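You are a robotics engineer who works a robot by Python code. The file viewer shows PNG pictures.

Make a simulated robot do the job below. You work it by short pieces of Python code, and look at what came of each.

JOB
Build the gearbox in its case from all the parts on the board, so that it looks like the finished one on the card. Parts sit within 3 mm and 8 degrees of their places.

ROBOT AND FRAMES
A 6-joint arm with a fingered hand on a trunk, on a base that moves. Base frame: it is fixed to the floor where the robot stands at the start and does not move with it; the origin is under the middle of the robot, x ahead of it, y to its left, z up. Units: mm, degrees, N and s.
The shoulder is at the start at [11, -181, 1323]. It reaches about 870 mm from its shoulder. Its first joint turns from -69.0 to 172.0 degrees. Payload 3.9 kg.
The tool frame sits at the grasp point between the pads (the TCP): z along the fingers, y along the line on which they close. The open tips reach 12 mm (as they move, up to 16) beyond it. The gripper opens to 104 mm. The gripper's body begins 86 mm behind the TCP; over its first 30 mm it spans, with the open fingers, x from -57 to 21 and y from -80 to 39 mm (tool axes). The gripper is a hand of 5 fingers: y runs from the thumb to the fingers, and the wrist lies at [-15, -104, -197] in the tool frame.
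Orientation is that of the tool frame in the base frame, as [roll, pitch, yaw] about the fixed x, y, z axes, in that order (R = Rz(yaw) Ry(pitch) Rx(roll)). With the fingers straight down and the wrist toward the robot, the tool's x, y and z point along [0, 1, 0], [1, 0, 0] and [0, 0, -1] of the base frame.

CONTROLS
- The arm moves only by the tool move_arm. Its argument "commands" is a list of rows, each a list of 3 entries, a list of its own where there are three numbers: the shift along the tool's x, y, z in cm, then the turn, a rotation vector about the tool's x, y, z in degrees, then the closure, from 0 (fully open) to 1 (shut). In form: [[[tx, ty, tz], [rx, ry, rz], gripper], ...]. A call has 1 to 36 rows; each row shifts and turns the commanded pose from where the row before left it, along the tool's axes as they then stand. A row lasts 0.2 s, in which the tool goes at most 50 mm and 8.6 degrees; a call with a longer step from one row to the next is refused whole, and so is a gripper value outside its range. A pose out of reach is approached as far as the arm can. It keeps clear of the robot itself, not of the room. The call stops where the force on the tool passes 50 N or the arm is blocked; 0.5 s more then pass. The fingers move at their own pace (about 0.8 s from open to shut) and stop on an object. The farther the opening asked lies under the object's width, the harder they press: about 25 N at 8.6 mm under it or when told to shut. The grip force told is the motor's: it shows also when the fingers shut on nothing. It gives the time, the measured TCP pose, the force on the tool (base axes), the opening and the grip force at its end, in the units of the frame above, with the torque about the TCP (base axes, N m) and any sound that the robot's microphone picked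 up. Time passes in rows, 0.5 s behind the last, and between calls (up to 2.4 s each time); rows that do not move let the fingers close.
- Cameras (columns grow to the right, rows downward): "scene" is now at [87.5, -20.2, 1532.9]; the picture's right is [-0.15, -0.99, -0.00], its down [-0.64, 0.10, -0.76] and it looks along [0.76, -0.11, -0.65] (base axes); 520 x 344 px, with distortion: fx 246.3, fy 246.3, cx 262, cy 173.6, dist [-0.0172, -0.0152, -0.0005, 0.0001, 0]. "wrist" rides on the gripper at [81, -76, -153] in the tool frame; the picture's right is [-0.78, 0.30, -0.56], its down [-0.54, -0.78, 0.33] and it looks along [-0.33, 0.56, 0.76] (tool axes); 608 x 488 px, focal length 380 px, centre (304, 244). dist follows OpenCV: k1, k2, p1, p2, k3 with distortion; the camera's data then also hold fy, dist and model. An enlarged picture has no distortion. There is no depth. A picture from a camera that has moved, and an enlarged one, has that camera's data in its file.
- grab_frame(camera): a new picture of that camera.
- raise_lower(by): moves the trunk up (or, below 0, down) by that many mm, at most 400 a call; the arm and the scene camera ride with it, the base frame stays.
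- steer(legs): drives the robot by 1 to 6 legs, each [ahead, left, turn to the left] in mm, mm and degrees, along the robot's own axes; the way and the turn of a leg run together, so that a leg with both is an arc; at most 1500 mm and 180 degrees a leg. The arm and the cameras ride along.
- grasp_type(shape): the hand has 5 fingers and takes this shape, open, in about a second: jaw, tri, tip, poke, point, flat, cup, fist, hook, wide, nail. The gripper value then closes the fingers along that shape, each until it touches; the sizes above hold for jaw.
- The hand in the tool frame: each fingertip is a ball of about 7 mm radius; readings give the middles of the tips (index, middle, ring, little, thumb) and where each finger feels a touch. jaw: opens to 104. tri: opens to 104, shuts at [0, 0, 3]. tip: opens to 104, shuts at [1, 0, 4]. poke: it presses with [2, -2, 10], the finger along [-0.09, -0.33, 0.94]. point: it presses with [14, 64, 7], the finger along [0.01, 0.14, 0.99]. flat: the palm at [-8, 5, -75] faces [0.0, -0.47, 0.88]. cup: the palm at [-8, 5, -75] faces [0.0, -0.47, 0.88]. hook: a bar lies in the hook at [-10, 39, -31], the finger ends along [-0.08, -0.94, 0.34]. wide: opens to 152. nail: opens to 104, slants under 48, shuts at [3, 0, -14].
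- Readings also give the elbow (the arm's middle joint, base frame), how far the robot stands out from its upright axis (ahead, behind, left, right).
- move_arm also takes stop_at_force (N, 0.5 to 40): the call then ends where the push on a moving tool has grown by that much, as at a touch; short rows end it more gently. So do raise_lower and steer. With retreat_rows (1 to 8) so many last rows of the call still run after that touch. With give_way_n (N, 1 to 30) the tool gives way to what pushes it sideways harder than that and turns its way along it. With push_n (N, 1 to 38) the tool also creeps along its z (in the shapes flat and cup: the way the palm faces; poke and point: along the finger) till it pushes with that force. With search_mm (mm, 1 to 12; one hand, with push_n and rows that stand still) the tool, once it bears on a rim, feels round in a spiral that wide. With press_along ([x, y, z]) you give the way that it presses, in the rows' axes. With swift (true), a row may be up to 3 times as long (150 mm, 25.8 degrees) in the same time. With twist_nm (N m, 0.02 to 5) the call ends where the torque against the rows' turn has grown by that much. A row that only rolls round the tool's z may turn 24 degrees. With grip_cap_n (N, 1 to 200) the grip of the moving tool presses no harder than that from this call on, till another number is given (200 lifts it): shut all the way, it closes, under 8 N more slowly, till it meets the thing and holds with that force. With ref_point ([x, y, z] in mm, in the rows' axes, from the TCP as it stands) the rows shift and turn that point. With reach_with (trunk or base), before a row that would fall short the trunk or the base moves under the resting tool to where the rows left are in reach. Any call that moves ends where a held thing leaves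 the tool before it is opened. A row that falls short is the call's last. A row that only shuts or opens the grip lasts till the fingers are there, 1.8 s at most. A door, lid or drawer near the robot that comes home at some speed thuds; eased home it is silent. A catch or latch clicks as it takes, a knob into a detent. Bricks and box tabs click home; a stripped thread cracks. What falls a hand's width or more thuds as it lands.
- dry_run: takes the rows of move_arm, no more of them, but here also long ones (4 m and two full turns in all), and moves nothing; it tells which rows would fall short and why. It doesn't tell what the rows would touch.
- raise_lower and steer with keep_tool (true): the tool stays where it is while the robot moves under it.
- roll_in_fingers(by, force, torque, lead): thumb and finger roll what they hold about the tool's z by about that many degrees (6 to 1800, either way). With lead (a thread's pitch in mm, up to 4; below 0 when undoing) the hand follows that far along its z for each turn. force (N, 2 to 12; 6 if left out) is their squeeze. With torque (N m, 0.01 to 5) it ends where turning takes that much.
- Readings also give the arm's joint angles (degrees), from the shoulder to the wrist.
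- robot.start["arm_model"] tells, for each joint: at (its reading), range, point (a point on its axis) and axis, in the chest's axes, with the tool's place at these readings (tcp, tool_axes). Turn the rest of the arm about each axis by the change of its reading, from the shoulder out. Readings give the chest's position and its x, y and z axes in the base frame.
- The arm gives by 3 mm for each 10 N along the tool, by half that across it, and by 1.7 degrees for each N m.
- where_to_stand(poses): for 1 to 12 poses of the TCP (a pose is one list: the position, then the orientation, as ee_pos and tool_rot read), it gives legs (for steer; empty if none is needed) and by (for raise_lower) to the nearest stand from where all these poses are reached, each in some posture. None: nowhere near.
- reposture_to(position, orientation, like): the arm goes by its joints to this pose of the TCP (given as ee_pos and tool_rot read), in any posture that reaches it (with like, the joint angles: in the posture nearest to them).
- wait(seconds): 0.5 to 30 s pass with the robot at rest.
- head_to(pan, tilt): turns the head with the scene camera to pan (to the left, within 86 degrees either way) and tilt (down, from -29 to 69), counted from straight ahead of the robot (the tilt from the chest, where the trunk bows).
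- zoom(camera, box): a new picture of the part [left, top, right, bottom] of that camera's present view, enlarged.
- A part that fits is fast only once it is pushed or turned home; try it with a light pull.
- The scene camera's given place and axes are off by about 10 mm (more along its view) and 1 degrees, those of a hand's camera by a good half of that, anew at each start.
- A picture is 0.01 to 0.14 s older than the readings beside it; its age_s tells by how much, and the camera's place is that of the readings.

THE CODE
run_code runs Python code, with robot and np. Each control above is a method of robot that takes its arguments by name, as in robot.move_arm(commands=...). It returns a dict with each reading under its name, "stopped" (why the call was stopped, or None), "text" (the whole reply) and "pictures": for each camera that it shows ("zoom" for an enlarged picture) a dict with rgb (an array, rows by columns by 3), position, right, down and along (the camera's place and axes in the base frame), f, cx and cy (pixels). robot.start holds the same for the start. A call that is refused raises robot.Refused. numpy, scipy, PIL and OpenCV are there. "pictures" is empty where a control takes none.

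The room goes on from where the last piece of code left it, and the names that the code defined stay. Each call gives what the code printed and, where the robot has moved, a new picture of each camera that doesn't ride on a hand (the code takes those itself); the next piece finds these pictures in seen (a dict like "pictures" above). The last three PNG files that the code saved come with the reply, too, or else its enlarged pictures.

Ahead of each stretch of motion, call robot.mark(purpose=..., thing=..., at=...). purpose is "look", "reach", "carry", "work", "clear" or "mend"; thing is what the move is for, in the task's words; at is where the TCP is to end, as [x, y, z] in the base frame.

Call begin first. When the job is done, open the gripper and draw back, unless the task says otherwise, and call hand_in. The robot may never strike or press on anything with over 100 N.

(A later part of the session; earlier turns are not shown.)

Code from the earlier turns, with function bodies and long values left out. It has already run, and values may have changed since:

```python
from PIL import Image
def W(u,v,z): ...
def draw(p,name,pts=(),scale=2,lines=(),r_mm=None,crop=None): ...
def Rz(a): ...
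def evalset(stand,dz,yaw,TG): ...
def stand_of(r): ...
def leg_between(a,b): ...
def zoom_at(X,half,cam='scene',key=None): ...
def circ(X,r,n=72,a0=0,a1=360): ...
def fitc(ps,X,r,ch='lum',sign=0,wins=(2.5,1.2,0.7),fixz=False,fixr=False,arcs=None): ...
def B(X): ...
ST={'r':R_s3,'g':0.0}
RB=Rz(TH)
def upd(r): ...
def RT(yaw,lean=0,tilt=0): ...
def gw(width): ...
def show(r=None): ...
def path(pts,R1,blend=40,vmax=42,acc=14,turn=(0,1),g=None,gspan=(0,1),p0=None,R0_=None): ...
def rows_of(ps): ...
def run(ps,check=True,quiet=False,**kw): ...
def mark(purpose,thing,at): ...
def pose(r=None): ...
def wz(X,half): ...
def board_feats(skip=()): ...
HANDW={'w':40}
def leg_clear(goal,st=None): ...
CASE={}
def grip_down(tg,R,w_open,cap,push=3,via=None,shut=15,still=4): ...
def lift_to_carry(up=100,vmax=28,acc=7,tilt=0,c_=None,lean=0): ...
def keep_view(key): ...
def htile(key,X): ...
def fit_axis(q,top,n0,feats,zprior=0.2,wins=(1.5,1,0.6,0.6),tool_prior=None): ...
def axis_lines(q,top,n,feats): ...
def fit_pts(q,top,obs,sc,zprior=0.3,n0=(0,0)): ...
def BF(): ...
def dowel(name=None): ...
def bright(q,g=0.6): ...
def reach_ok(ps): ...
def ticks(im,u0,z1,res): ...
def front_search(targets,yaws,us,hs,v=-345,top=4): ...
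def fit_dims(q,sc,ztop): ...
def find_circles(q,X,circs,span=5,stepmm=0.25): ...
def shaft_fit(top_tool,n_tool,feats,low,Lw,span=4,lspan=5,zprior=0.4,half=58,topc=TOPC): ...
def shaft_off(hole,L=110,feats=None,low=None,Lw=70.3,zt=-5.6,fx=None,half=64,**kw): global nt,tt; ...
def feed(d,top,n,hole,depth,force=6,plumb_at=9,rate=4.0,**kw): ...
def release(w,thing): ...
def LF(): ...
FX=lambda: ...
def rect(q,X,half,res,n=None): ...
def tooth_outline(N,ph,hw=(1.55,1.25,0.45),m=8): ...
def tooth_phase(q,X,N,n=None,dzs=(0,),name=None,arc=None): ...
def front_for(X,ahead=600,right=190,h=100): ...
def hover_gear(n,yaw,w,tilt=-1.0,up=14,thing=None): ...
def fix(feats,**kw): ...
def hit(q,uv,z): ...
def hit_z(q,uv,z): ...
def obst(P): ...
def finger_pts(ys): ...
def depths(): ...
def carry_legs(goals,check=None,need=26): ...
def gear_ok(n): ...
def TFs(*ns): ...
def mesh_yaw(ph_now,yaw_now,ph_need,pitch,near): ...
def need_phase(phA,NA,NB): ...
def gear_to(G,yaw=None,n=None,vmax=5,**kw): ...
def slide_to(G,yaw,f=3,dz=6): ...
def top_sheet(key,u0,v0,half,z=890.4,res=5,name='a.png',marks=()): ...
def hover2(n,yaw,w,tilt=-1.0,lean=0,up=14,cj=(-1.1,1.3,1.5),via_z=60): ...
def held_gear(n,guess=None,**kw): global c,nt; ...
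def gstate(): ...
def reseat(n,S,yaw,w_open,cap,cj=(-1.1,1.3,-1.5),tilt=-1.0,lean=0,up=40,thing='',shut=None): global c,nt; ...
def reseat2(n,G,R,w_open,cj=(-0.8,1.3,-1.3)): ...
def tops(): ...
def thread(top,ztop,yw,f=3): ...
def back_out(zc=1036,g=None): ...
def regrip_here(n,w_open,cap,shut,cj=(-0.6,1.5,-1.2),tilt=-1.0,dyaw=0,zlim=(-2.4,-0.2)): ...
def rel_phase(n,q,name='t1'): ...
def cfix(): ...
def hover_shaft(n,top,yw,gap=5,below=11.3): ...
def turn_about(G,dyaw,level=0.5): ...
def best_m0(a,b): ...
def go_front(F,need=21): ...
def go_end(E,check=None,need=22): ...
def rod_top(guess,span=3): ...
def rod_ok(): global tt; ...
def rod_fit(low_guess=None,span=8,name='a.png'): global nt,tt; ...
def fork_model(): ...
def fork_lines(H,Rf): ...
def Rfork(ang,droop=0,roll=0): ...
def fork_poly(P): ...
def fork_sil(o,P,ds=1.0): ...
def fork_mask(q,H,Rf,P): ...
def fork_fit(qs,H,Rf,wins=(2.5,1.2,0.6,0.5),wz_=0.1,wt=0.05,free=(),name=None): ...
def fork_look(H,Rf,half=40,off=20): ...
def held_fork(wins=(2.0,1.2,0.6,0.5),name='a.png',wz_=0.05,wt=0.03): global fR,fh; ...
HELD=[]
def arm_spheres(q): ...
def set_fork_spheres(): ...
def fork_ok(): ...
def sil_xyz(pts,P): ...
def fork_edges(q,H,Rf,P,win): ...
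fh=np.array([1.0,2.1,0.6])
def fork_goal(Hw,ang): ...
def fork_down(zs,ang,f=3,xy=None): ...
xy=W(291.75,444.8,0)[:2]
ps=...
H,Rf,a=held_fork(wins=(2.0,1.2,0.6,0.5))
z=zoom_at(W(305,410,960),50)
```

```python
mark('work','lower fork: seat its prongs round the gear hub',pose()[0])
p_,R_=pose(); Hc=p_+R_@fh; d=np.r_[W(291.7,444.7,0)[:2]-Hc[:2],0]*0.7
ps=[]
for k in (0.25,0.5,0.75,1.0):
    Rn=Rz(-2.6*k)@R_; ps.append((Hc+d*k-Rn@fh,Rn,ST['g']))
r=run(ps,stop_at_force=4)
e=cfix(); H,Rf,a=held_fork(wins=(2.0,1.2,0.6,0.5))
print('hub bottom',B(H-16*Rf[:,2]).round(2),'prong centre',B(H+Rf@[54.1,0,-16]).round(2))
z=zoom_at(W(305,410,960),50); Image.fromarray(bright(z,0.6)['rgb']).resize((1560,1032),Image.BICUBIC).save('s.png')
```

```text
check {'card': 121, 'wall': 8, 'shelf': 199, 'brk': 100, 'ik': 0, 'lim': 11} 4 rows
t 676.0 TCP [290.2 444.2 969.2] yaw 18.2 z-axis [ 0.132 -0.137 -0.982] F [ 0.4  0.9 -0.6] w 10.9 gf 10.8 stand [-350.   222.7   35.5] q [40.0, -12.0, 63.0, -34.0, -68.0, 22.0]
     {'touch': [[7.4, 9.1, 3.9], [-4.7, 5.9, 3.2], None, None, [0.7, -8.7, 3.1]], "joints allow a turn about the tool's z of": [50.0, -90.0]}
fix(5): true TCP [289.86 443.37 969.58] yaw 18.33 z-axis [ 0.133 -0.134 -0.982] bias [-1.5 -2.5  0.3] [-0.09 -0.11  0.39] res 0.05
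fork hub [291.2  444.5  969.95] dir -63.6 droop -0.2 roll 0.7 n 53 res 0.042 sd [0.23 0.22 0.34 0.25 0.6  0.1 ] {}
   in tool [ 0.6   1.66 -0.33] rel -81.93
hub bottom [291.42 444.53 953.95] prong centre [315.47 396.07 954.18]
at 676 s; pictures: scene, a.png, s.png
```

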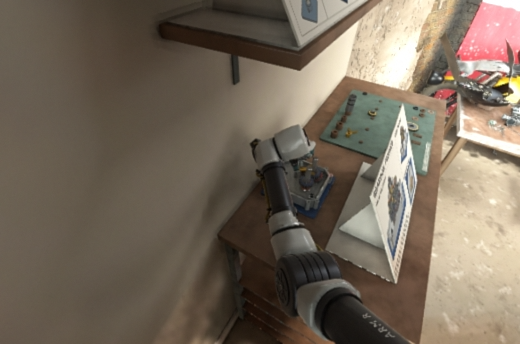

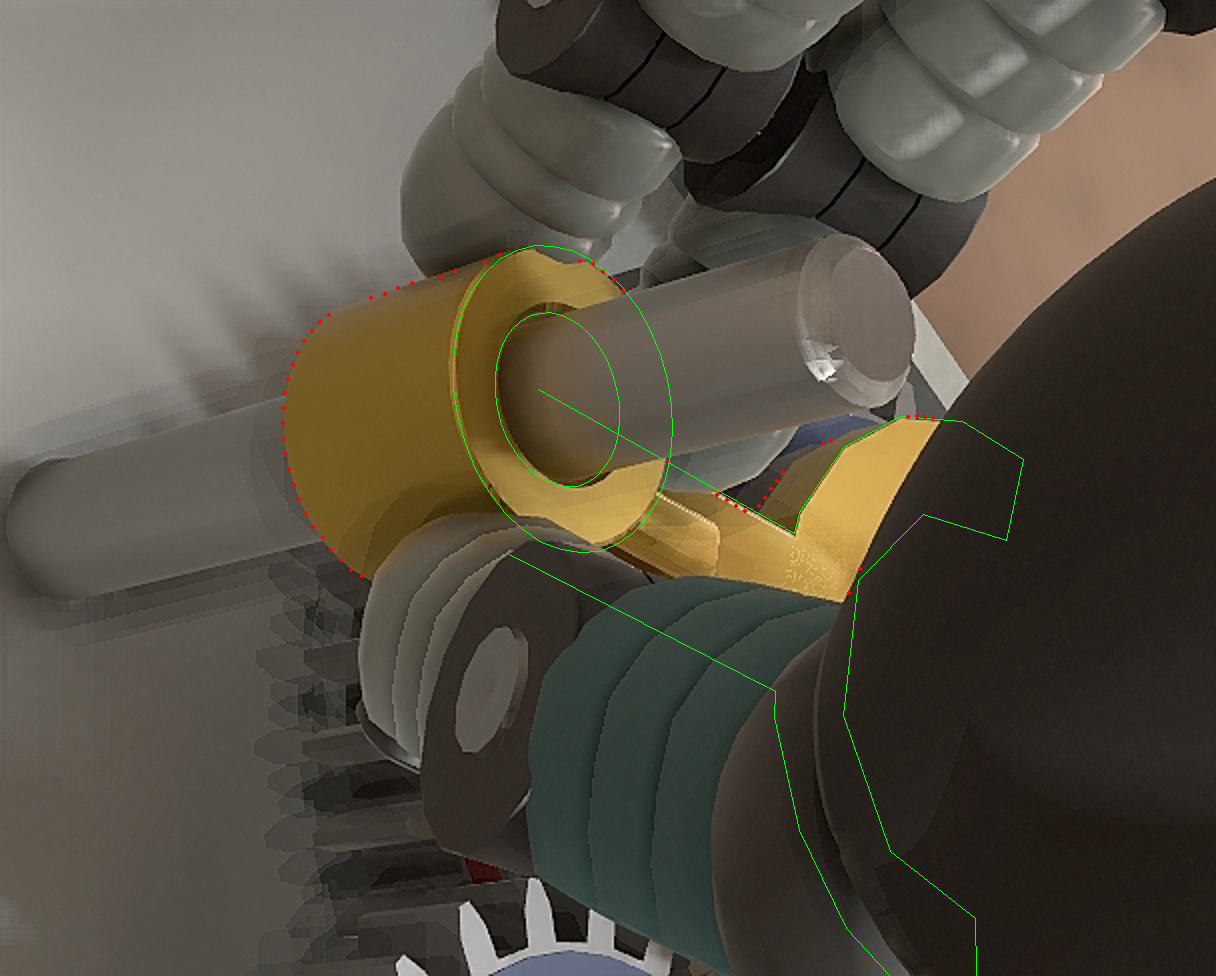

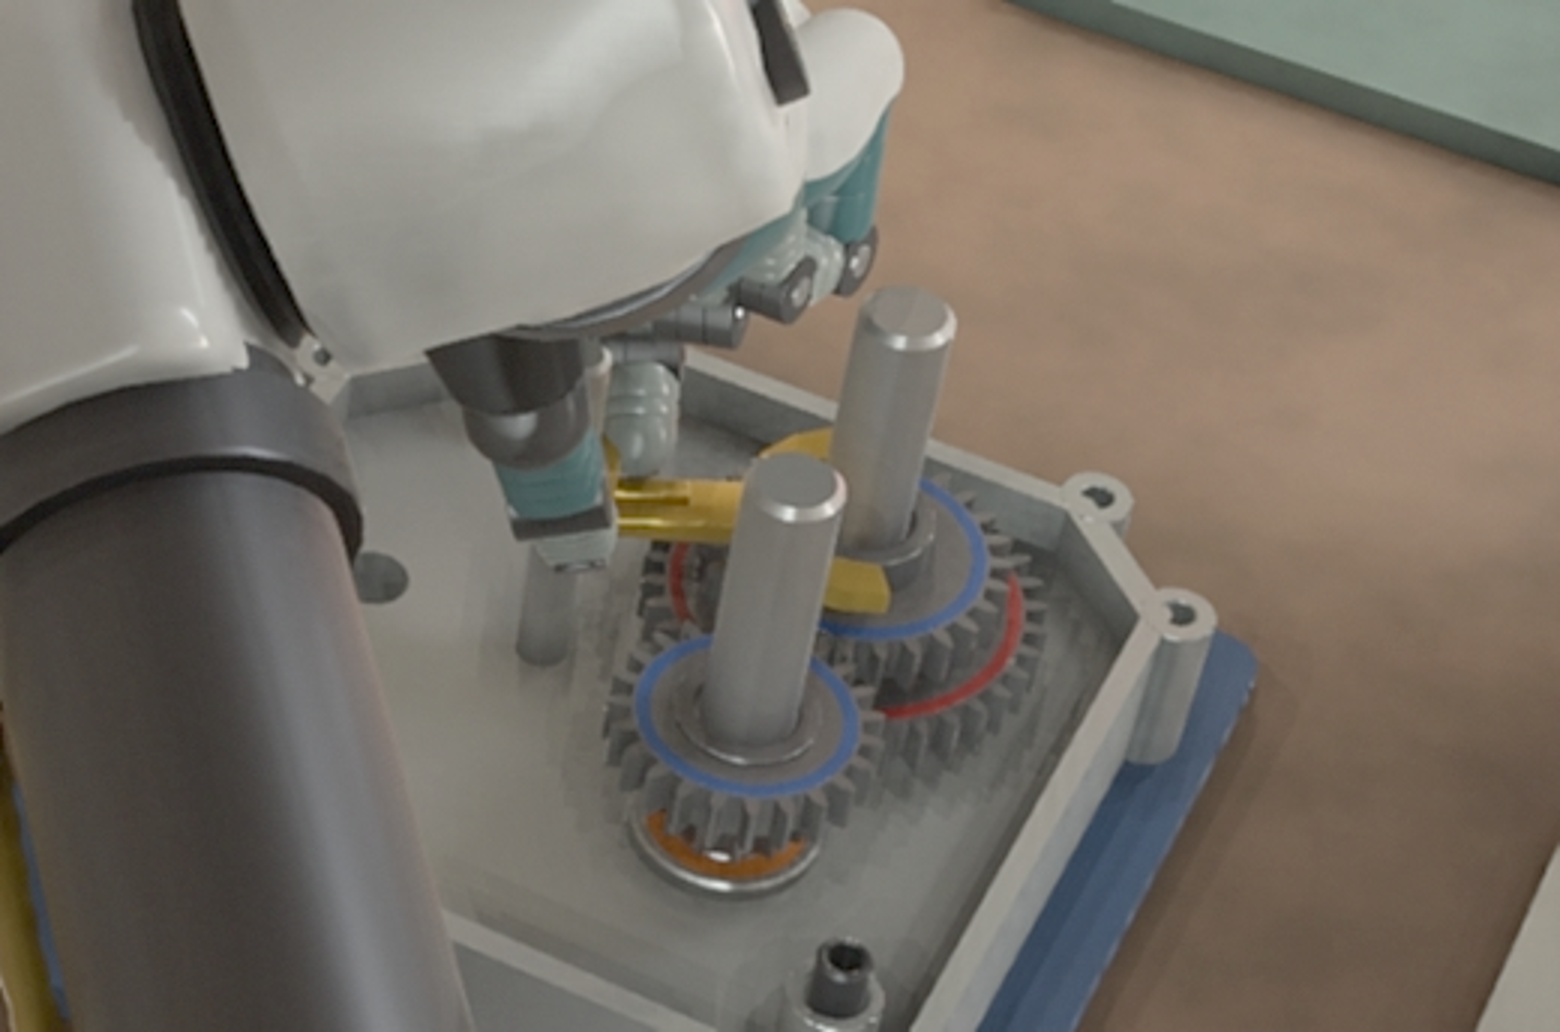

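```python
p_,R_=pose(); Hc=p_+R_@fh; ps=[]
for k in (0.5,1.0):
    Rn=Rz(1.2*k)@R_; ps.append((Hc+[0,0,-4.0*k]+RB@[0.3,-0.3,0]*k-Rn@fh,Rn,ST['g']))
r=run(ps,stop_at_force=2.5)
r=release(27,'lower fork'); HELD[:]=[]; print(r.get('touch'))
H,Rf,a=held_fork(wins=(3,2.0,1.2,0.6,0.5))
```

```text
check {'card': 120, 'wall': 12, 'shelf': 202, 'brk': 105, 'ik': 0, 'lim': 11} 2 rows
t 676.9 TCP [289.3 442.3 967.8] yaw 19.5 z-axis [ 0.139 -0.141 -0.98 ] F [-0.3  0.3 -0.6] w 11.0 gf 11.2 stand [-350.   222.7   35.5] q [40.0, -12.0, 63.0, -34.0, -67.0, 21.0]
     {'touch': [[6.9, 9.8, 3.0], [-5.4, 6.2, 2.8], None, None, [1.3, -8.7, 3.1]], "joints allow a turn about the tool's z of": [60.0, -90.0]}
check {'card': 121, 'wall': 12, 'shelf': 202, 'brk': 105, 'ik': 0, 'lim': 11} 1 rows
t 678.3 TCP [289.5 442.4 968.1] yaw 19.5 z-axis [ 0.139 -0.141 -0.98 ] F [ 0.3  0.  -0.6] w 27.1 gf 0.0 stand [-350.   222.7   35.5] q [40.0, -12.0, 63.0, -34.0, -67.0, 21.0]
     {'mean force': [0.18, -0.13, -0.3], "joints allow a turn about the tool's z of": [60.0, -90.0]}
None
fork hub [290.24 444.65 962.45] dir -63.21 droop -4.8 roll 1.4 n 101 res 0.067 sd [0.22 0.19 0.33 0.23 0.42 0.08] {}
   in tool [2.83 0.95 5.32] rel -82.7
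at 678 s; pictures: scene, a.png
```

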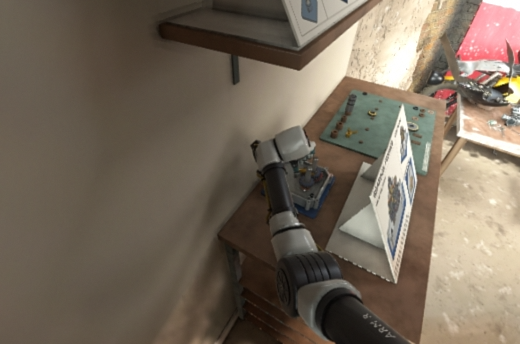

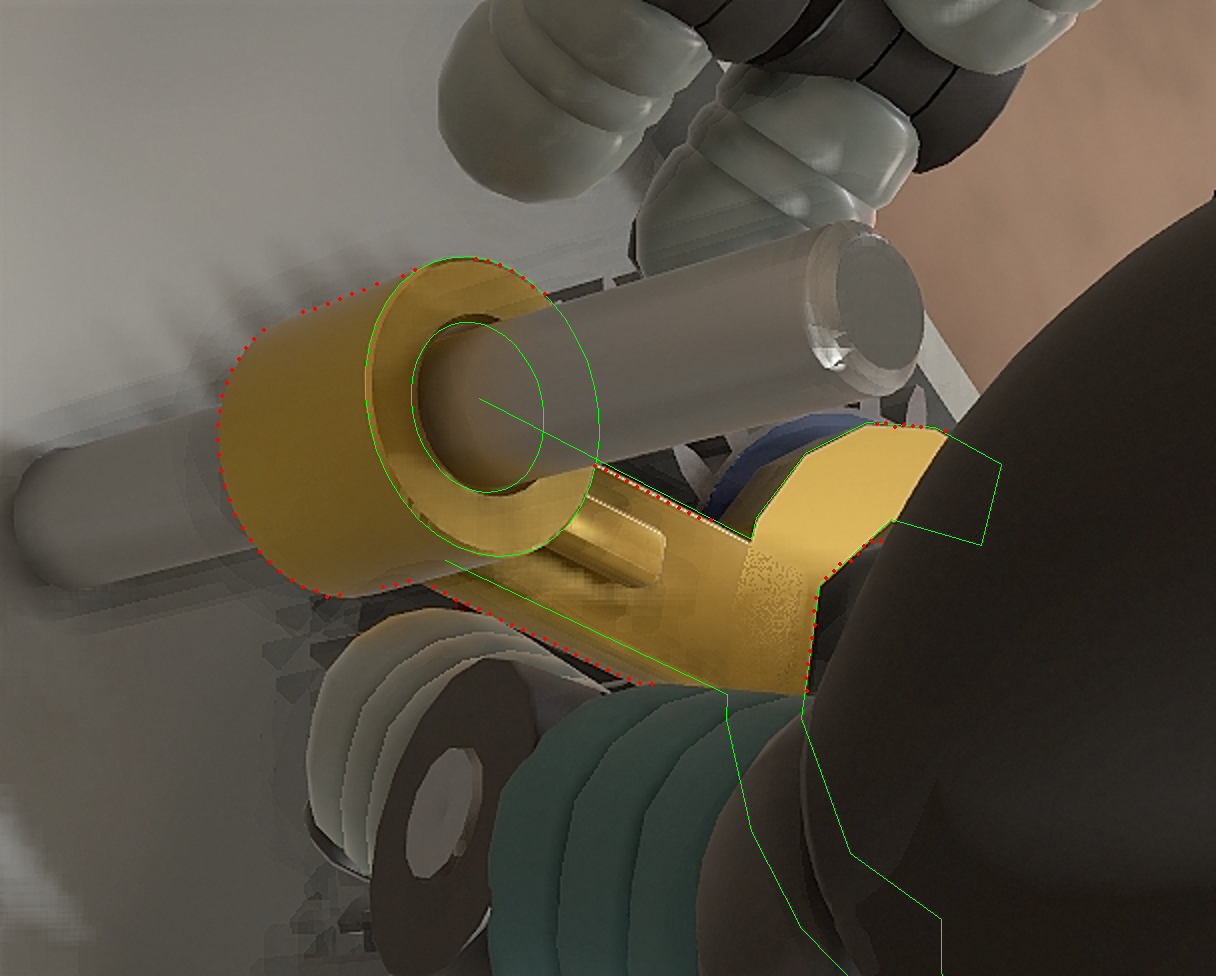

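```python
r=back_out(1030,g=gw(36)); HANDW['w']=36
e=cfix(); q=wz(H+Rf@[27,0,-8],45); H,Rf,_,a=fork_fit([q],H,Rf,wins=(2.5,1.2,0.6,0.5),wz_=0.05,wt=0.03,name='a.png'); CASE['forkL']=(H.copy(),Rf.copy())
print('hub bottom',B(H-16*Rf[:,2]).round(2),'prong centre',B(H+Rf@[54.1,0,-16]).round(2),'at gear edge',B(H+Rf@[25,0,-16]).round(2))
z=zoom_at(W(295,415,960),55); Image.fromarray(bright(z,0.6)['rgb']).resize((1560,1032),Image.BICUBIC).save('s.png')
```

```text
check {'card': 85, 'wall': 12, 'shelf': 101, 'brk': 50, 'ik': 0, 'lim': 11} 8 rows
t 680.4 TCP [ 202.2  377.5 1060.3] yaw 25.6 z-axis [-0.003  0.    -1.   ] F [-0.4  1.1  0.1] w 34.6 gf 0.0 stand [-350.   222.7   35.5] q [32.0, -11.0, 103.0, -18.0, -98.0, 5.0]
     {"joints allow a turn about the tool's z of": [10.0, -80.0]}
fix(7): true TCP [ 202.93  377.37 1058.93] yaw 25.38 z-axis [-0.001 -0.001 -1.   ] bias [-0.8 -2.6 -1.1] [-0.18 -0.18  0.17] res 0.04
fork hub [292.3  446.02 960.39] dir -63.37 droop -5.0 roll 0.7 n 137 res 0.097 sd [0.25 0.05 0.34 0.2  0.24 0.12] {}
hub bottom [293.11 444.86 944.45] prong centre [317.26 396.69 949.19] at gear edge [304.27 422.6  946.64]
at 680 s; pictures: scene, a.png, s.png
```

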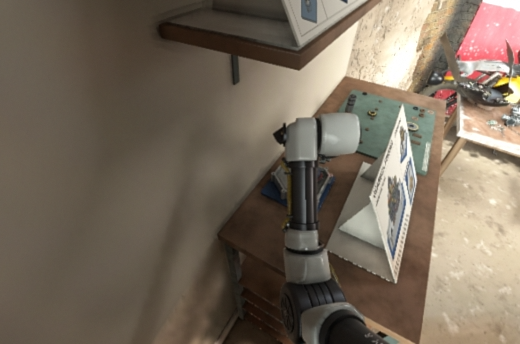

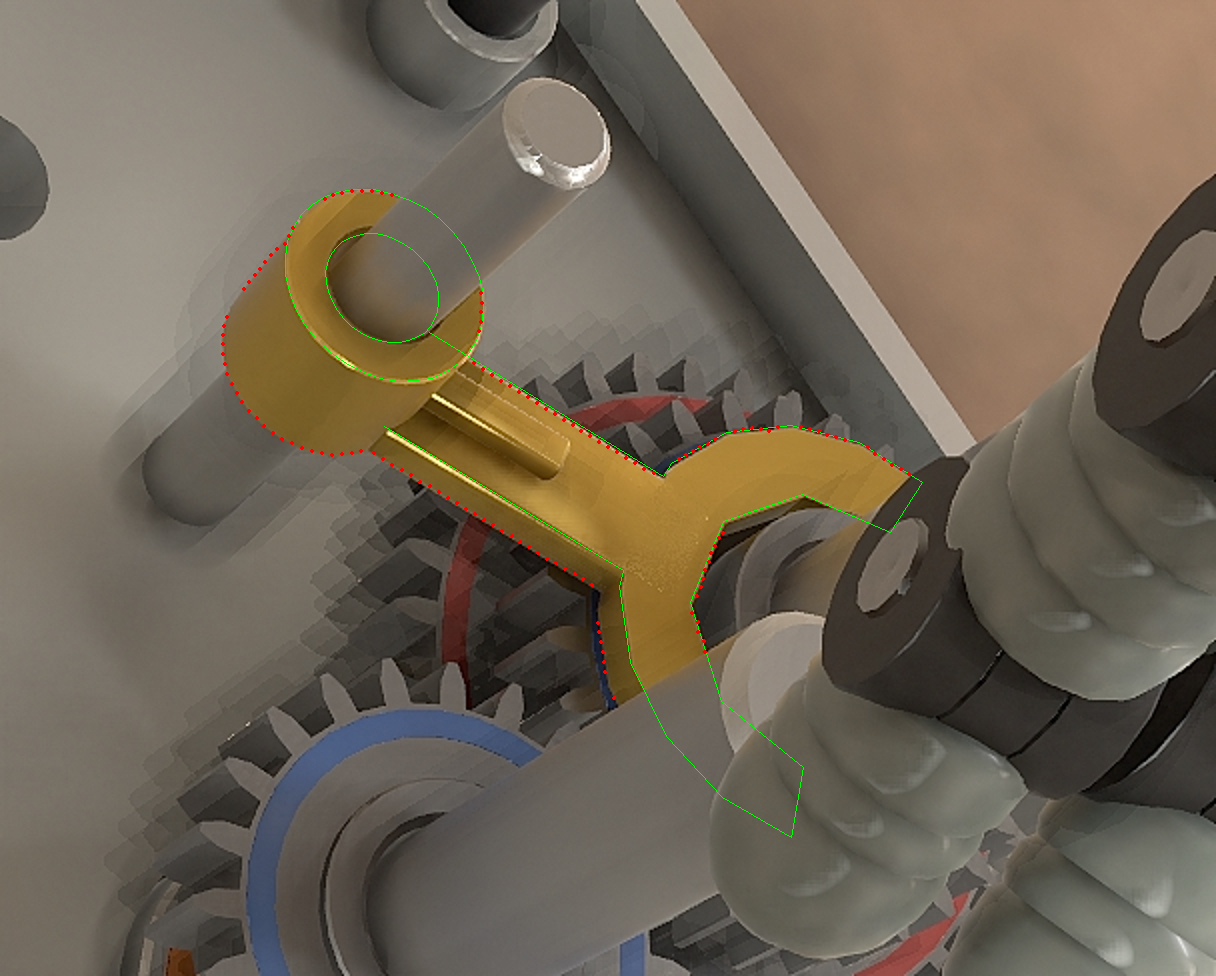

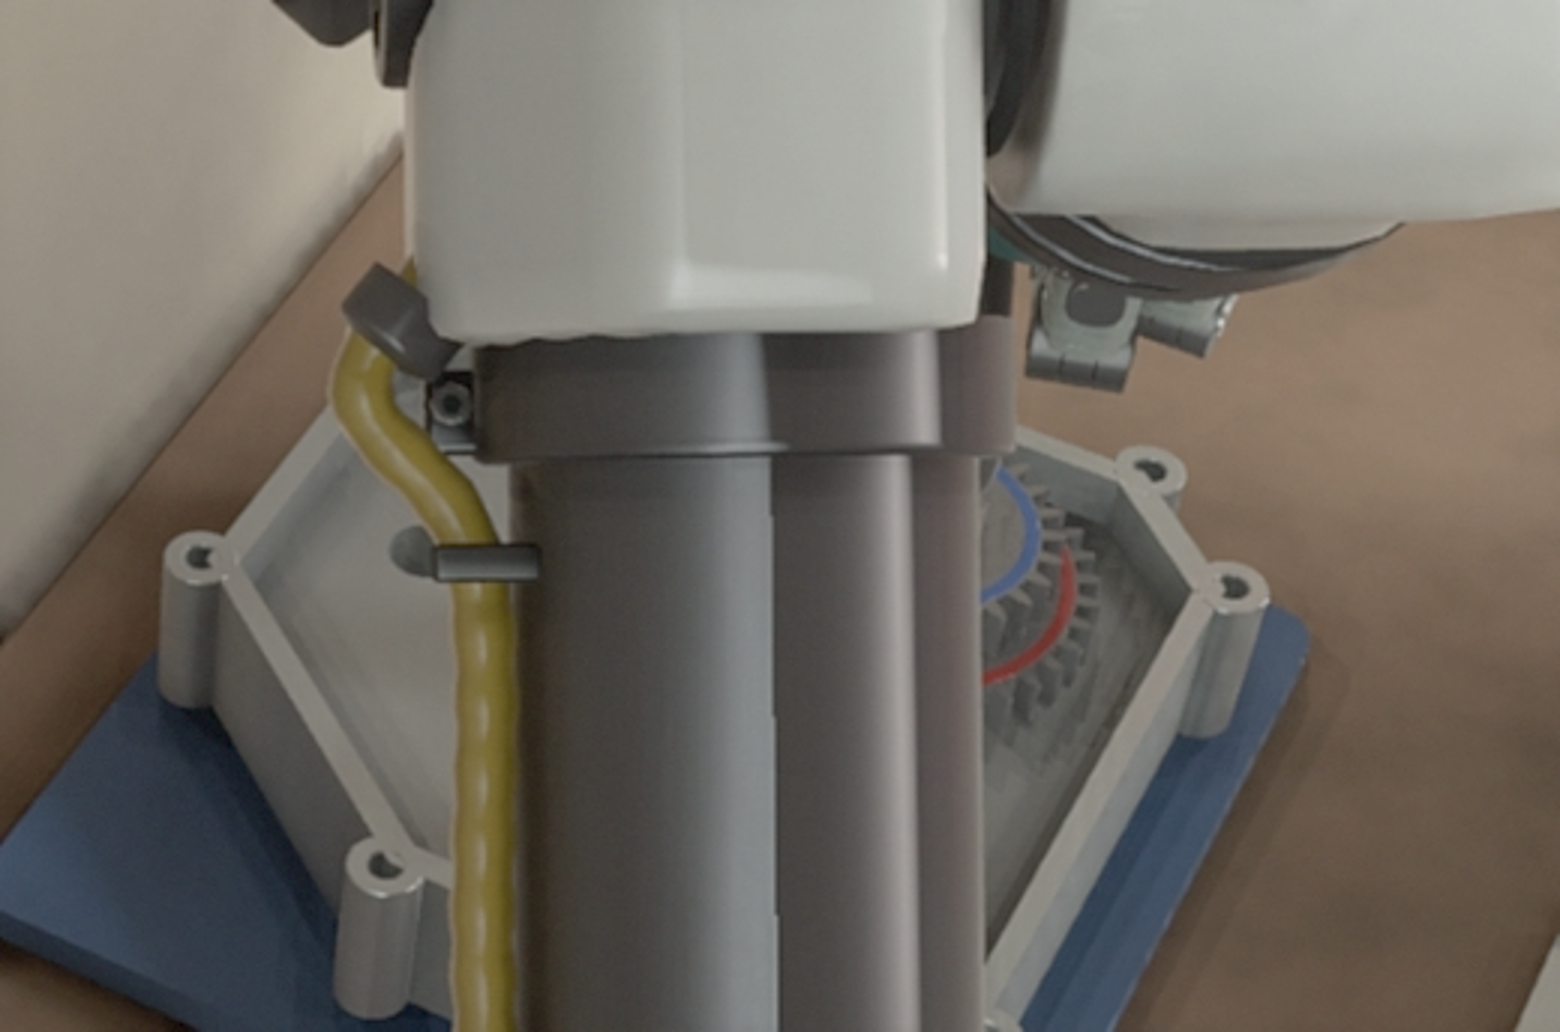

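```python
SP={'s1':W(1063,389,897.4),'s2':W(1052,135,897.4)}
F=(1000,-345,100); print(evalset(F,0,100,[(1063,389,960),(1063,389,895)]))
mark('reach','black spacer',SP['s1'])
ok=go_front(F); show()
r=upd(robot.grasp_type(shape='nail')); ST['g']=0; HANDW['w']=104; print(r['fingertips'])
e=fix(board_feats())
q=wz(SP['s1'],25); t=find_circles(q,SP['s1'],[(0,12.2,'lum',0),(0,9.4,'lum',0),(0.7,8.75,'lum',0)],8,0.25); print(B(t))
draw(bright(q,0.6),'a.png',lines=[circ(t,12.2),circ(t,9.4),circ(t-[0,0,7],12.2)],scale=2)
```

```text
(103, 12, {'card': 438, 'wall': 103, 'shelf': 207, 'brk': 854}, [55.0, -4.0, 39.0, -4.0, -58.0, 3.0])
drove [-249.1, -182.7, 39.49] -> [-250.0, -181.3, 39.1] stand [-344.7  -80.1   74.6] clear {'card': 91, 'wall': 93, 'brk': 86, 'shelf': 99, 'base': 66, 'basewall': 32, 'shafts': 351} t 683.4  {} gf 0.1
drove [-502.9, -132.6, 3.39] -> [-492.3, -126.7, 3.2] stand [-339.  -588.3   77.8] clear {'card': 69, 'wall': 104, 'brk': 171, 'shelf': 112, 'base': 70, 'basewall': 59, 'shafts': 560} t 686.3  {} gf 0.1
drove [270.6, -1342.5, 22.19] -> [271.7, -1345.1, 22.3] stand [1002.3 -342.7  100.1] clear {'card': 104, 'wall': 270, 'brk': 551, 'shelf': 227, 'base': 61, 'basewall': 65, 'shafts': 222} t 693.5  {} gf 0.0
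t 693.5 TCP [1097.5  220.  1061.2] yaw 89.7 z-axis [-0.002 -0.003 -1.   ] F [ 0.8 -0.1  0.1] w 34.6 gf 0.0 stand [1002.3 -342.7  100.1] q [32.0, -11.0, 103.0, -18.0, -98.0, 5.0]
[[1.2, 57.4, 2.2], [-9.3, -2.8, -44.2], [-25.2, -7.7, -55.2], [-36.1, -7.3, -63.2], [-0.3, -58.7, 1.7]]
Traceback (most recent call last):
  File "code109", line 5, in fix
    b0=ST['bias'].copy(); e=_fix(feats,**kw); nom=Rz(ST['r']['robot x, y, heading'][2])@[-2.5,0,0.7]
                            ~~~~^^^^^^^^^^^^
  File "code67", line 6, in fix
    x,e=pnp(obs,piv,wins=wins,sr=sr)
        ~~~^^^^^^^^^^^^^^^^^^^^^^^^^
  File "code28", line 27, in pnp
    so_=least_squares(f,x,loss='cauchy',f_scale=max(0.15,win/6)); x=so_.x
  File "code28", line 26, in f
    return np.r_[np.concatenate(o_),y[:3]/sr*0.3,y[3:]/st_*0.3]
                 ~~~~~~~~~~~~~~^^^^
ValueError: need at least one array to concatenate
at 694 s; pictures: scene
```

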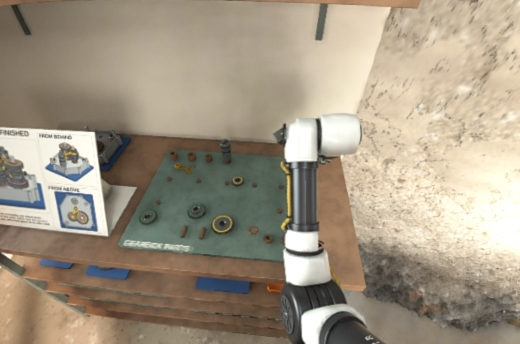

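```python
_fx=fix if '_fx' not in globals() else _fx
def fix(feats,**kw):
    if not feats: print('   no features'); return None
    return _fx(feats,**kw)
q=wz(SP['s1'],25); t=find_circles(q,SP['s1'],[(0,12.2,'lum',0),(0,9.4,'lum',0),(0.7,8.75,'lum',0)],8,0.25); print(B(t))
draw(bright(q,0.6),'a.png',lines=[circ(t,12.2),circ(t,9.4),circ(t-[0,0,7],12.2)],scale=2)
```

```text
[1065.25  391.5   897.4 ]
at 696 s; pictures: a.png
```

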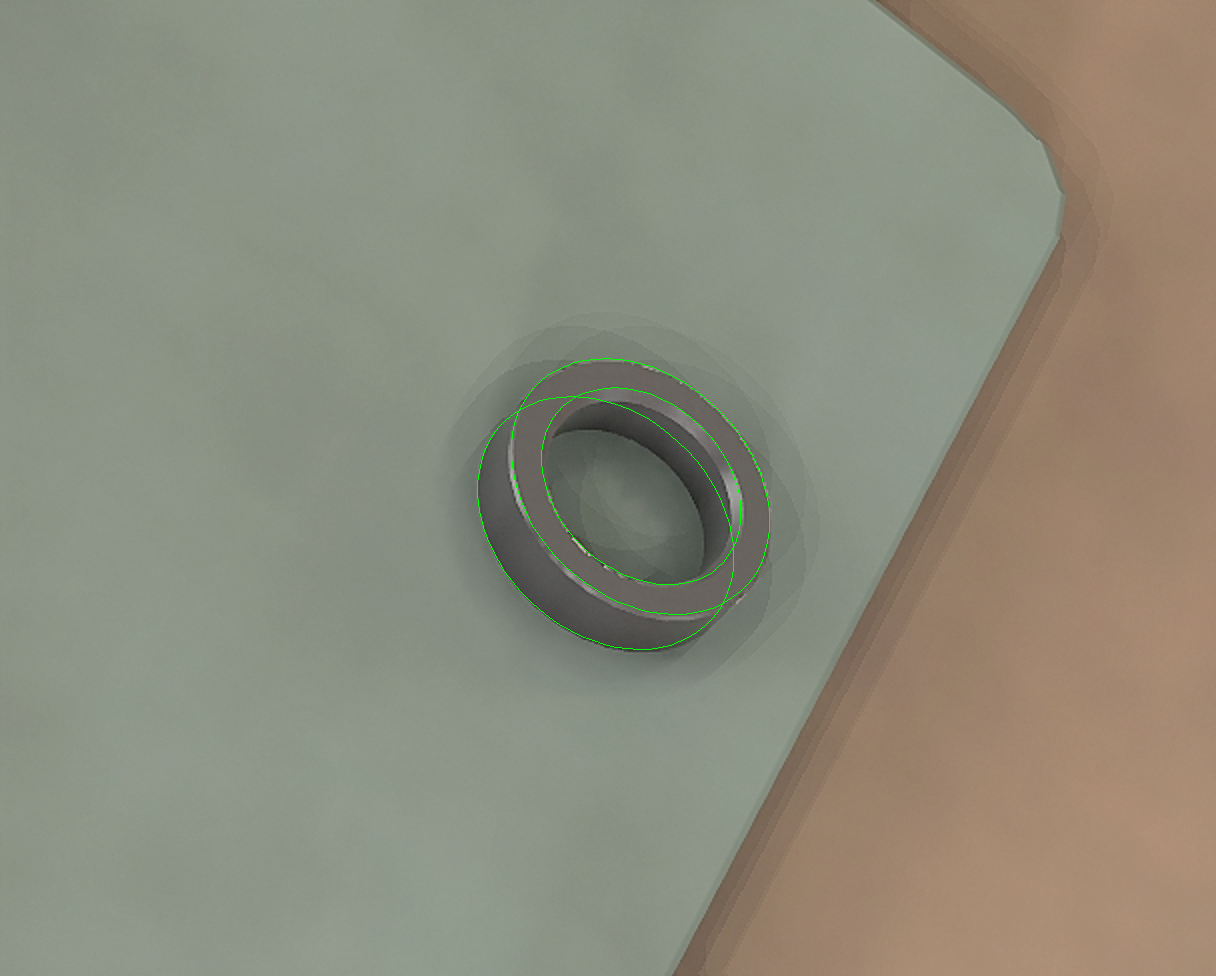

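```python
SP['s1']=t; R=RT(100); HANDW['w']=35; tg=np.r_[t[:2],912]-R@[1.5,1,0]
r=run(path([tg+[0,0,50],tg],R,g=gw(35),gspan=(0,0.7),vmax=35,acc=10)); print(r['fingertips'])
SPC=[(0,12.2,'lum',0),(0,9.5,'lum',0),(0.8,8.75,'lum',0)]
q=wz(t+[0,0,5],32); t=find_circles(q,t,SPC,6,0.2); print(B(t)); p_,R_=pose(); print('in tool',(R_.T@(t-p_)).round(2))
draw(bright(q,0.7),'a.png',lines=[circ(t,12.2),circ(t,9.5),circ(t-[0,0,7],12.5)],scale=2)
z=zoom_at(t,50); Image.fromarray(bright(z,0.7)['rgb']).resize((1040,688),Image.BICUBIC).save('s.png')
```

```text
check {'card': 439, 'wall': 101, 'shelf': 197, 'brk': 858, 'ik': 0, 'lim': 13} 10 rows
t 701.2 TCP [1065.8  394.5  913.9] yaw 99.9 z-axis [-0.002 -0.    -1.   ] F [-0.1 -0.6 -0.5] w 35.0 gf 0.1 stand [1002.  -342.7  100. ] q [64.0, -3.0, 14.0, -5.0, -41.0, 5.0]
     {"joints allow a turn about the tool's z of": [10.0, 0.0]}
[[1.7, 24.5, -14.0], [-8.8, -3.6, -47.4], [-25.2, -7.7, -55.2], [-36.1, -7.3, -63.2], [0.8, -24.7, -15.2]]
[1064.25  392.3   897.4 ]
in tool [ 1.85 -1.95 16.5 ]
at 701 s; pictures: scene, a.png, s.png
```

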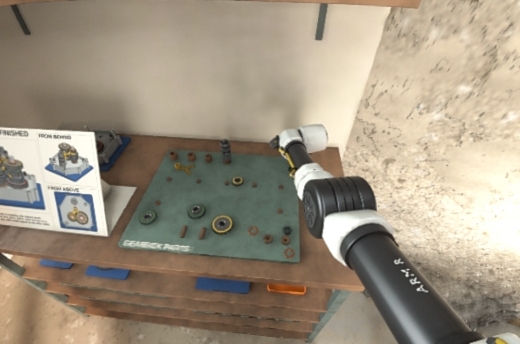

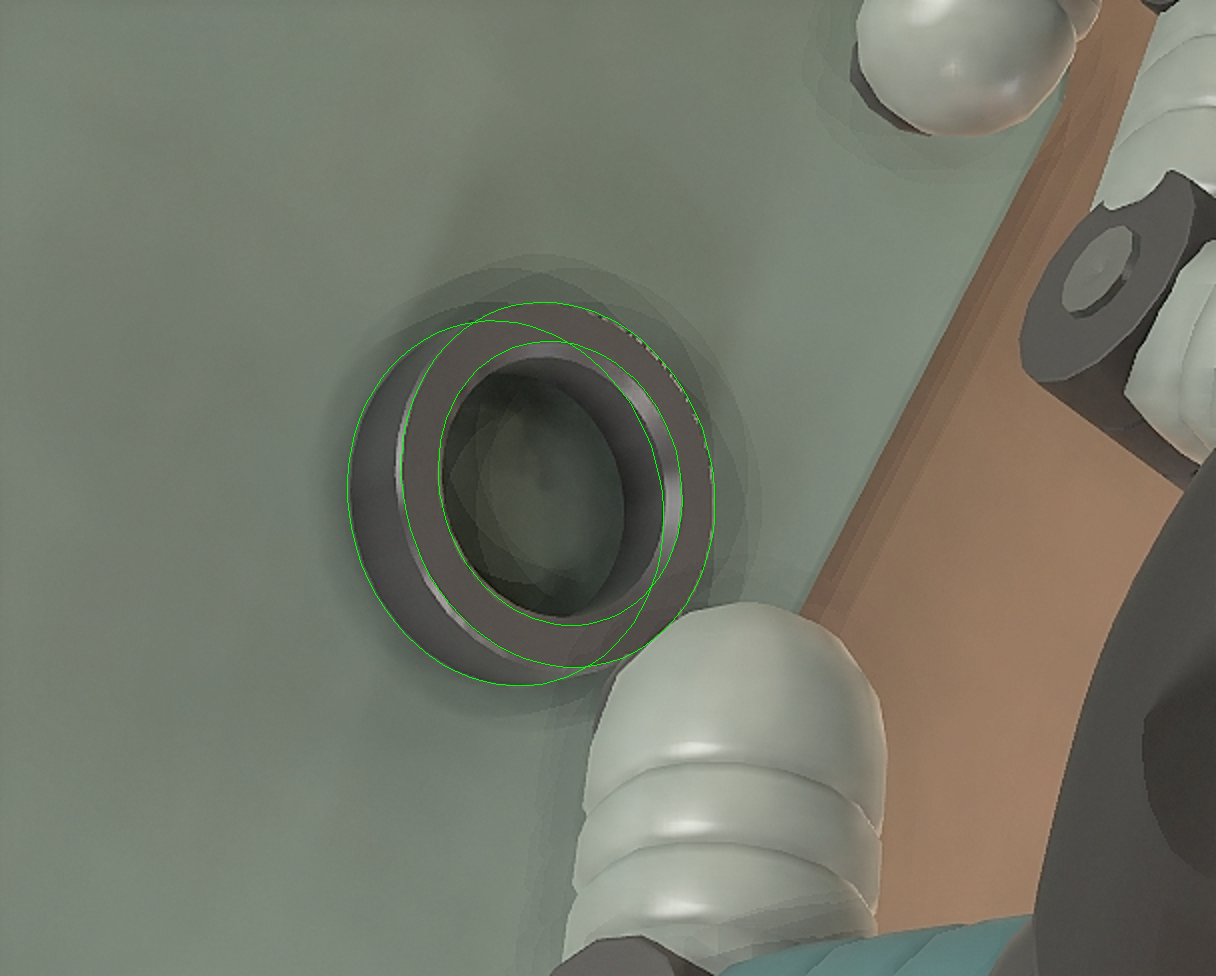

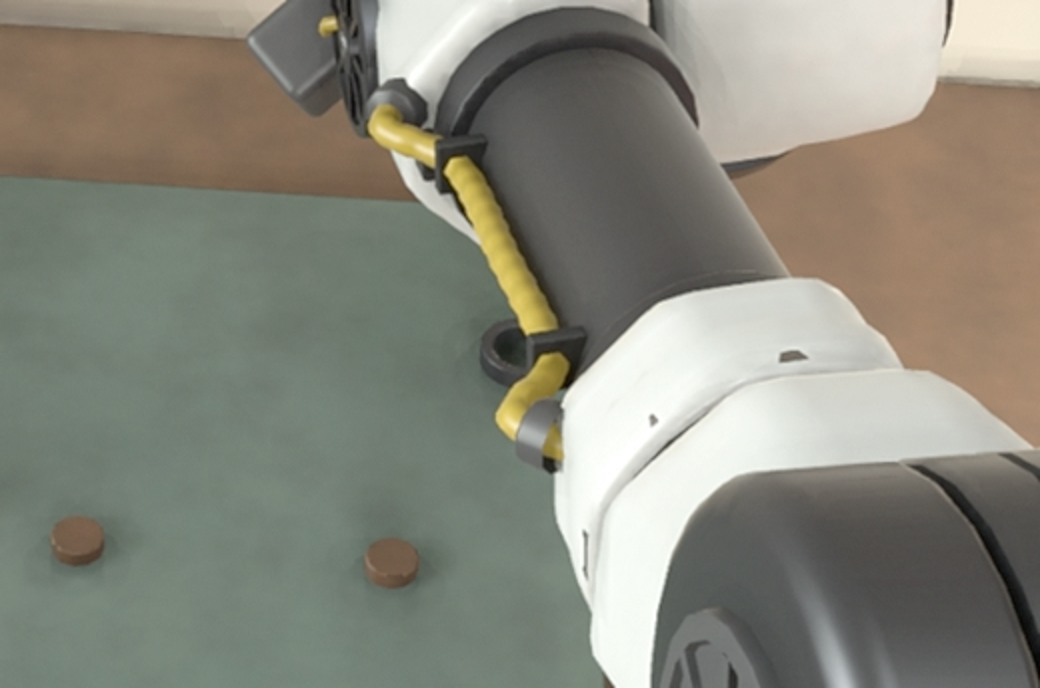

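```python
cs=np.array([0.9,1.3,0]); tg=np.r_[t[:2],889.5]-R@cs
for z in (889,885,882):
    ps=path([np.r_[tg[:2],z]],R,vmax=10,acc=5); print(z,robot.dry_run(commands=rows_of(ps))['text'][:330].replace('\n',' | '))
print(ST['r']['chest position'],ST['r']['trunk travel left (down, up)'])
```

```text
889 would fall short: row 3 (row 3: the arm is stretched; short by 10.0 mm and 0.0 degrees; the last pose is in reach with the trunk moved by -100.0 mm; with reach_with the robot looks for a place from which the rows are in reach) | fingertips at the last pose, as now bent (base frame): [[1403.0, -310.0, 901.0], [1407.0, -341.0, 934.0
885 would fall short: row 3 (row 3: the arm is stretched; short by 11.0 mm and 0.0 degrees; the last pose is in reach with the trunk moved by -100.0 mm; with reach_with the robot looks for a place from which the rows are in reach) | fingertips at the last pose, as now bent (base frame): [[1403.0, -310.0, 897.0], [1407.0, -341.0, 930.0
882 would fall short: row 3, 4 (row 3: the arm is stretched; short by 9.0 mm and 0.0 degrees; the last pose is in reach with the trunk moved by -150.0 mm; with reach_with the robot looks for a place from which the rows are in reach) | fingertips at the last pose, as now bent (base frame): [[1403.0, -310.0, 894.0], [1407.0, -341.0, 927
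[1049.1, -1013.6, 1323.5] [-425.0, 32.0]
at 701 s; pictures: scene
```

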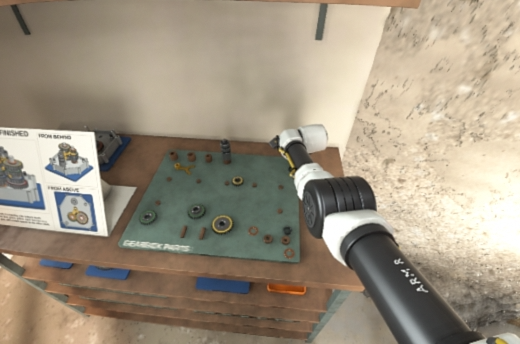

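```python
st=stand_of(ST['r']); goal=st+[0,26,0]; print(leg_clear(goal)[0])
r=upd(robot.steer(legs=[leg_between(st,goal)],keep_tool=True)); show()
q=wz(t+[0,0,5],32); t=find_circles(q,t,SPC,8,0.2); print(B(t)); p_,R_=pose(); print('in tool',(R_.T@(t-p_)).round(2))
f=fitc([q],t,12.25,'lum',0,wins=(0.5,0.4),fixr=True); print(B(f[0]),f[1:])
tg=np.r_[t[:2],889.5]-R@cs
print(robot.dry_run(commands=rows_of(path([np.r_[tg[:2],881]],R,vmax=10,acc=5)))['text'][:230])
```

```text
{'card': 442, 'wall': 65, 'brk': 855, 'shelf': 243, 'base': 33, 'basewall': 585, 'shafts': 157}
t 703.1 TCP [1067.6  393.9  915.1] yaw 99.9 z-axis [-0.002 -0.    -1.   ] F [-1.1 -0.5 -0.8] w 35.3 gf 0.1 stand [1002.8 -321.4   99.9] q [50.0, -4.0, 42.0, -5.0, -55.0, 4.0]
[1065.85  392.5   897.4 ]
in tool [ 1.89 -1.08 17.7 ]
[1066.33992137  393.25525044  895.69831859] (np.float64(12.249996628364004), 0.04513240954709907, [79])
every row is in reach
fingertips at the last pose, as now bent (base frame): [[1404.0, -307.0, 894.0], [1408.0, -338.0, 927.0], [1423.0, -344.0, 935.0], [1434.0, -348.0, 942.0], [1394.0, -356.0, 895.0]]
at 703 s; pictures: scene, 1783_zoom.png
```

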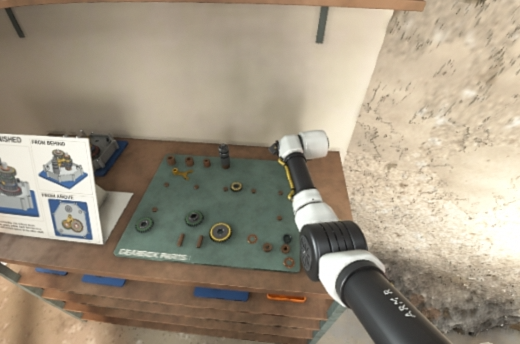

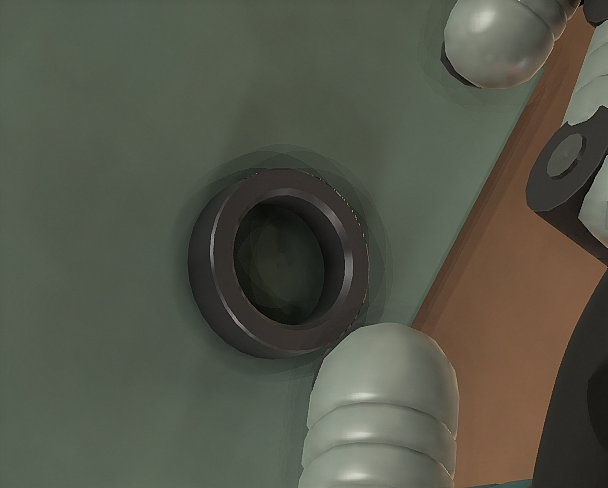

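```python
tg=np.r_[t[:2],889.5]-R@cs
r=run(path([tg],R,vmax=10,acc=5)); print(r['fingertips'])
def ring_look(t,circs,half=26,span=4,name='a.png',rb=12.5,h=7):
    q=wz(t+[0,0,2],half); t=find_circles(q,t,circs,span,0.15); p_,R_=pose(); print('bench',B(t).round(2),'in tool',(R_.T@(t-p_)).round(2))
    if name: draw(bright(q,0.7),name,lines=[circ(t-[0,0,c_[0]],c_[1]) for c_ in circs]+[circ(t-[0,0,h],rb)],scale=2)
    return t,q
t,q=ring_look(t,SPC)
```

```text
check {'card': 442, 'wall': 98, 'shelf': 254, 'brk': 867, 'ik': 0, 'lim': 19} 4 rows
t 704.4 TCP [1065.2  390.   888.8] yaw 99.9 z-axis [-0.002 -0.    -1.   ] F [ 0.6 -0.1  0.2] w 35.3 gf 0.0 stand [1002.8 -321.4  100. ] q [49.0, -4.0, 38.0, -6.0, -50.0, 4.0]
     {"joints allow a turn about the tool's z of": [40.0, -30.0]}
[[1.7, 24.5, -14.0], [-8.8, -3.6, -47.4], [-25.2, -7.7, -55.2], [-36.1, -7.3, -63.2], [0.8, -24.7, -15.2]]
bench [1064.7  392.1  897.4] in tool [ 0.15  2.19 -8.6 ]
at 704 s; pictures: scene, a.png
```

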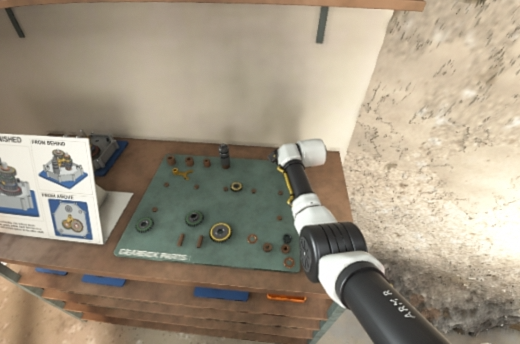

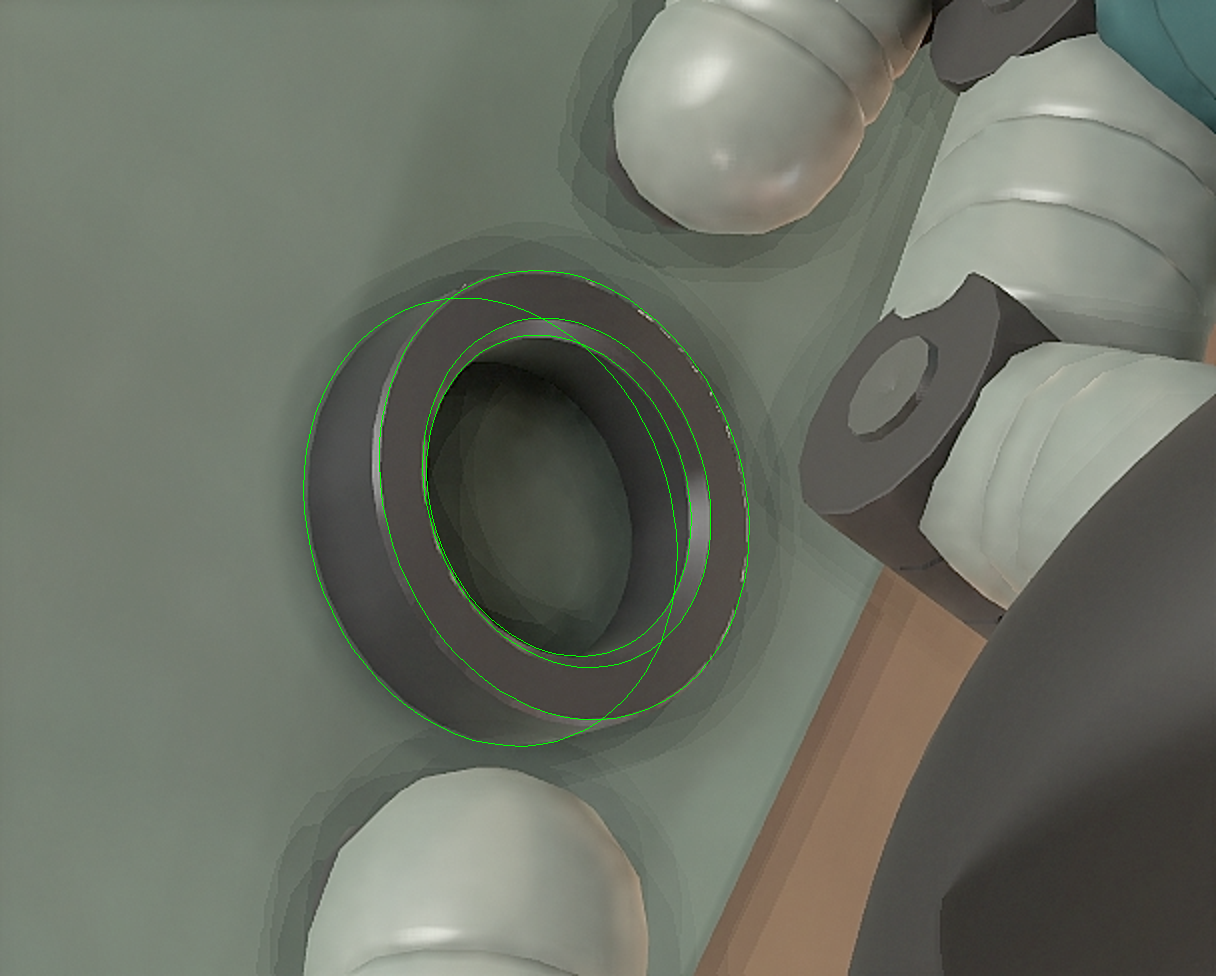

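```python
p_,R_=pose(); t1=np.r_[(t-R@cs)[:2],p_[2]-0.5]
r=run([(t1,R,gw(35))]*5+[(t1,R,1.0)],push_n=3,grip_cap_n=5); print(r['fingertips'])
t,q=ring_look(t,SPC)
```

```text
check {'card': 440, 'wall': 100, 'shelf': 277, 'brk': 871, 'ik': 0, 'lim': 19} 6 rows
t 707.0 TCP [1064.9  391.5  884.9] yaw 99.9 z-axis [-0.002  0.001 -1.   ] F [0.7 0.1 3.6] w 20.6 gf 5.6 stand [1002.8 -321.4   99.9] q [50.0, -4.0, 36.0, -6.0, -48.0, 5.0]
     {'mean force': [0.3, 0.43, 1.76], 'touch': [[4.6, 12.5, -12.2], None, None, None, [1.9, -12.5, -11.9]], "joints allow a turn about the tool's z of": [30.0, -20.0]}
[[2.7, 17.2, -13.8], [-9.1, -2.9, -52.5], [-24.9, -7.6, -61.2], [-35.6, -8.2, -66.8], [2.1, -18.8, -14.3]]
bench [1064.75  392.45  897.4 ] in tool [  0.     1.02 -12.5 ]
at 707 s; pictures: scene, a.png
```

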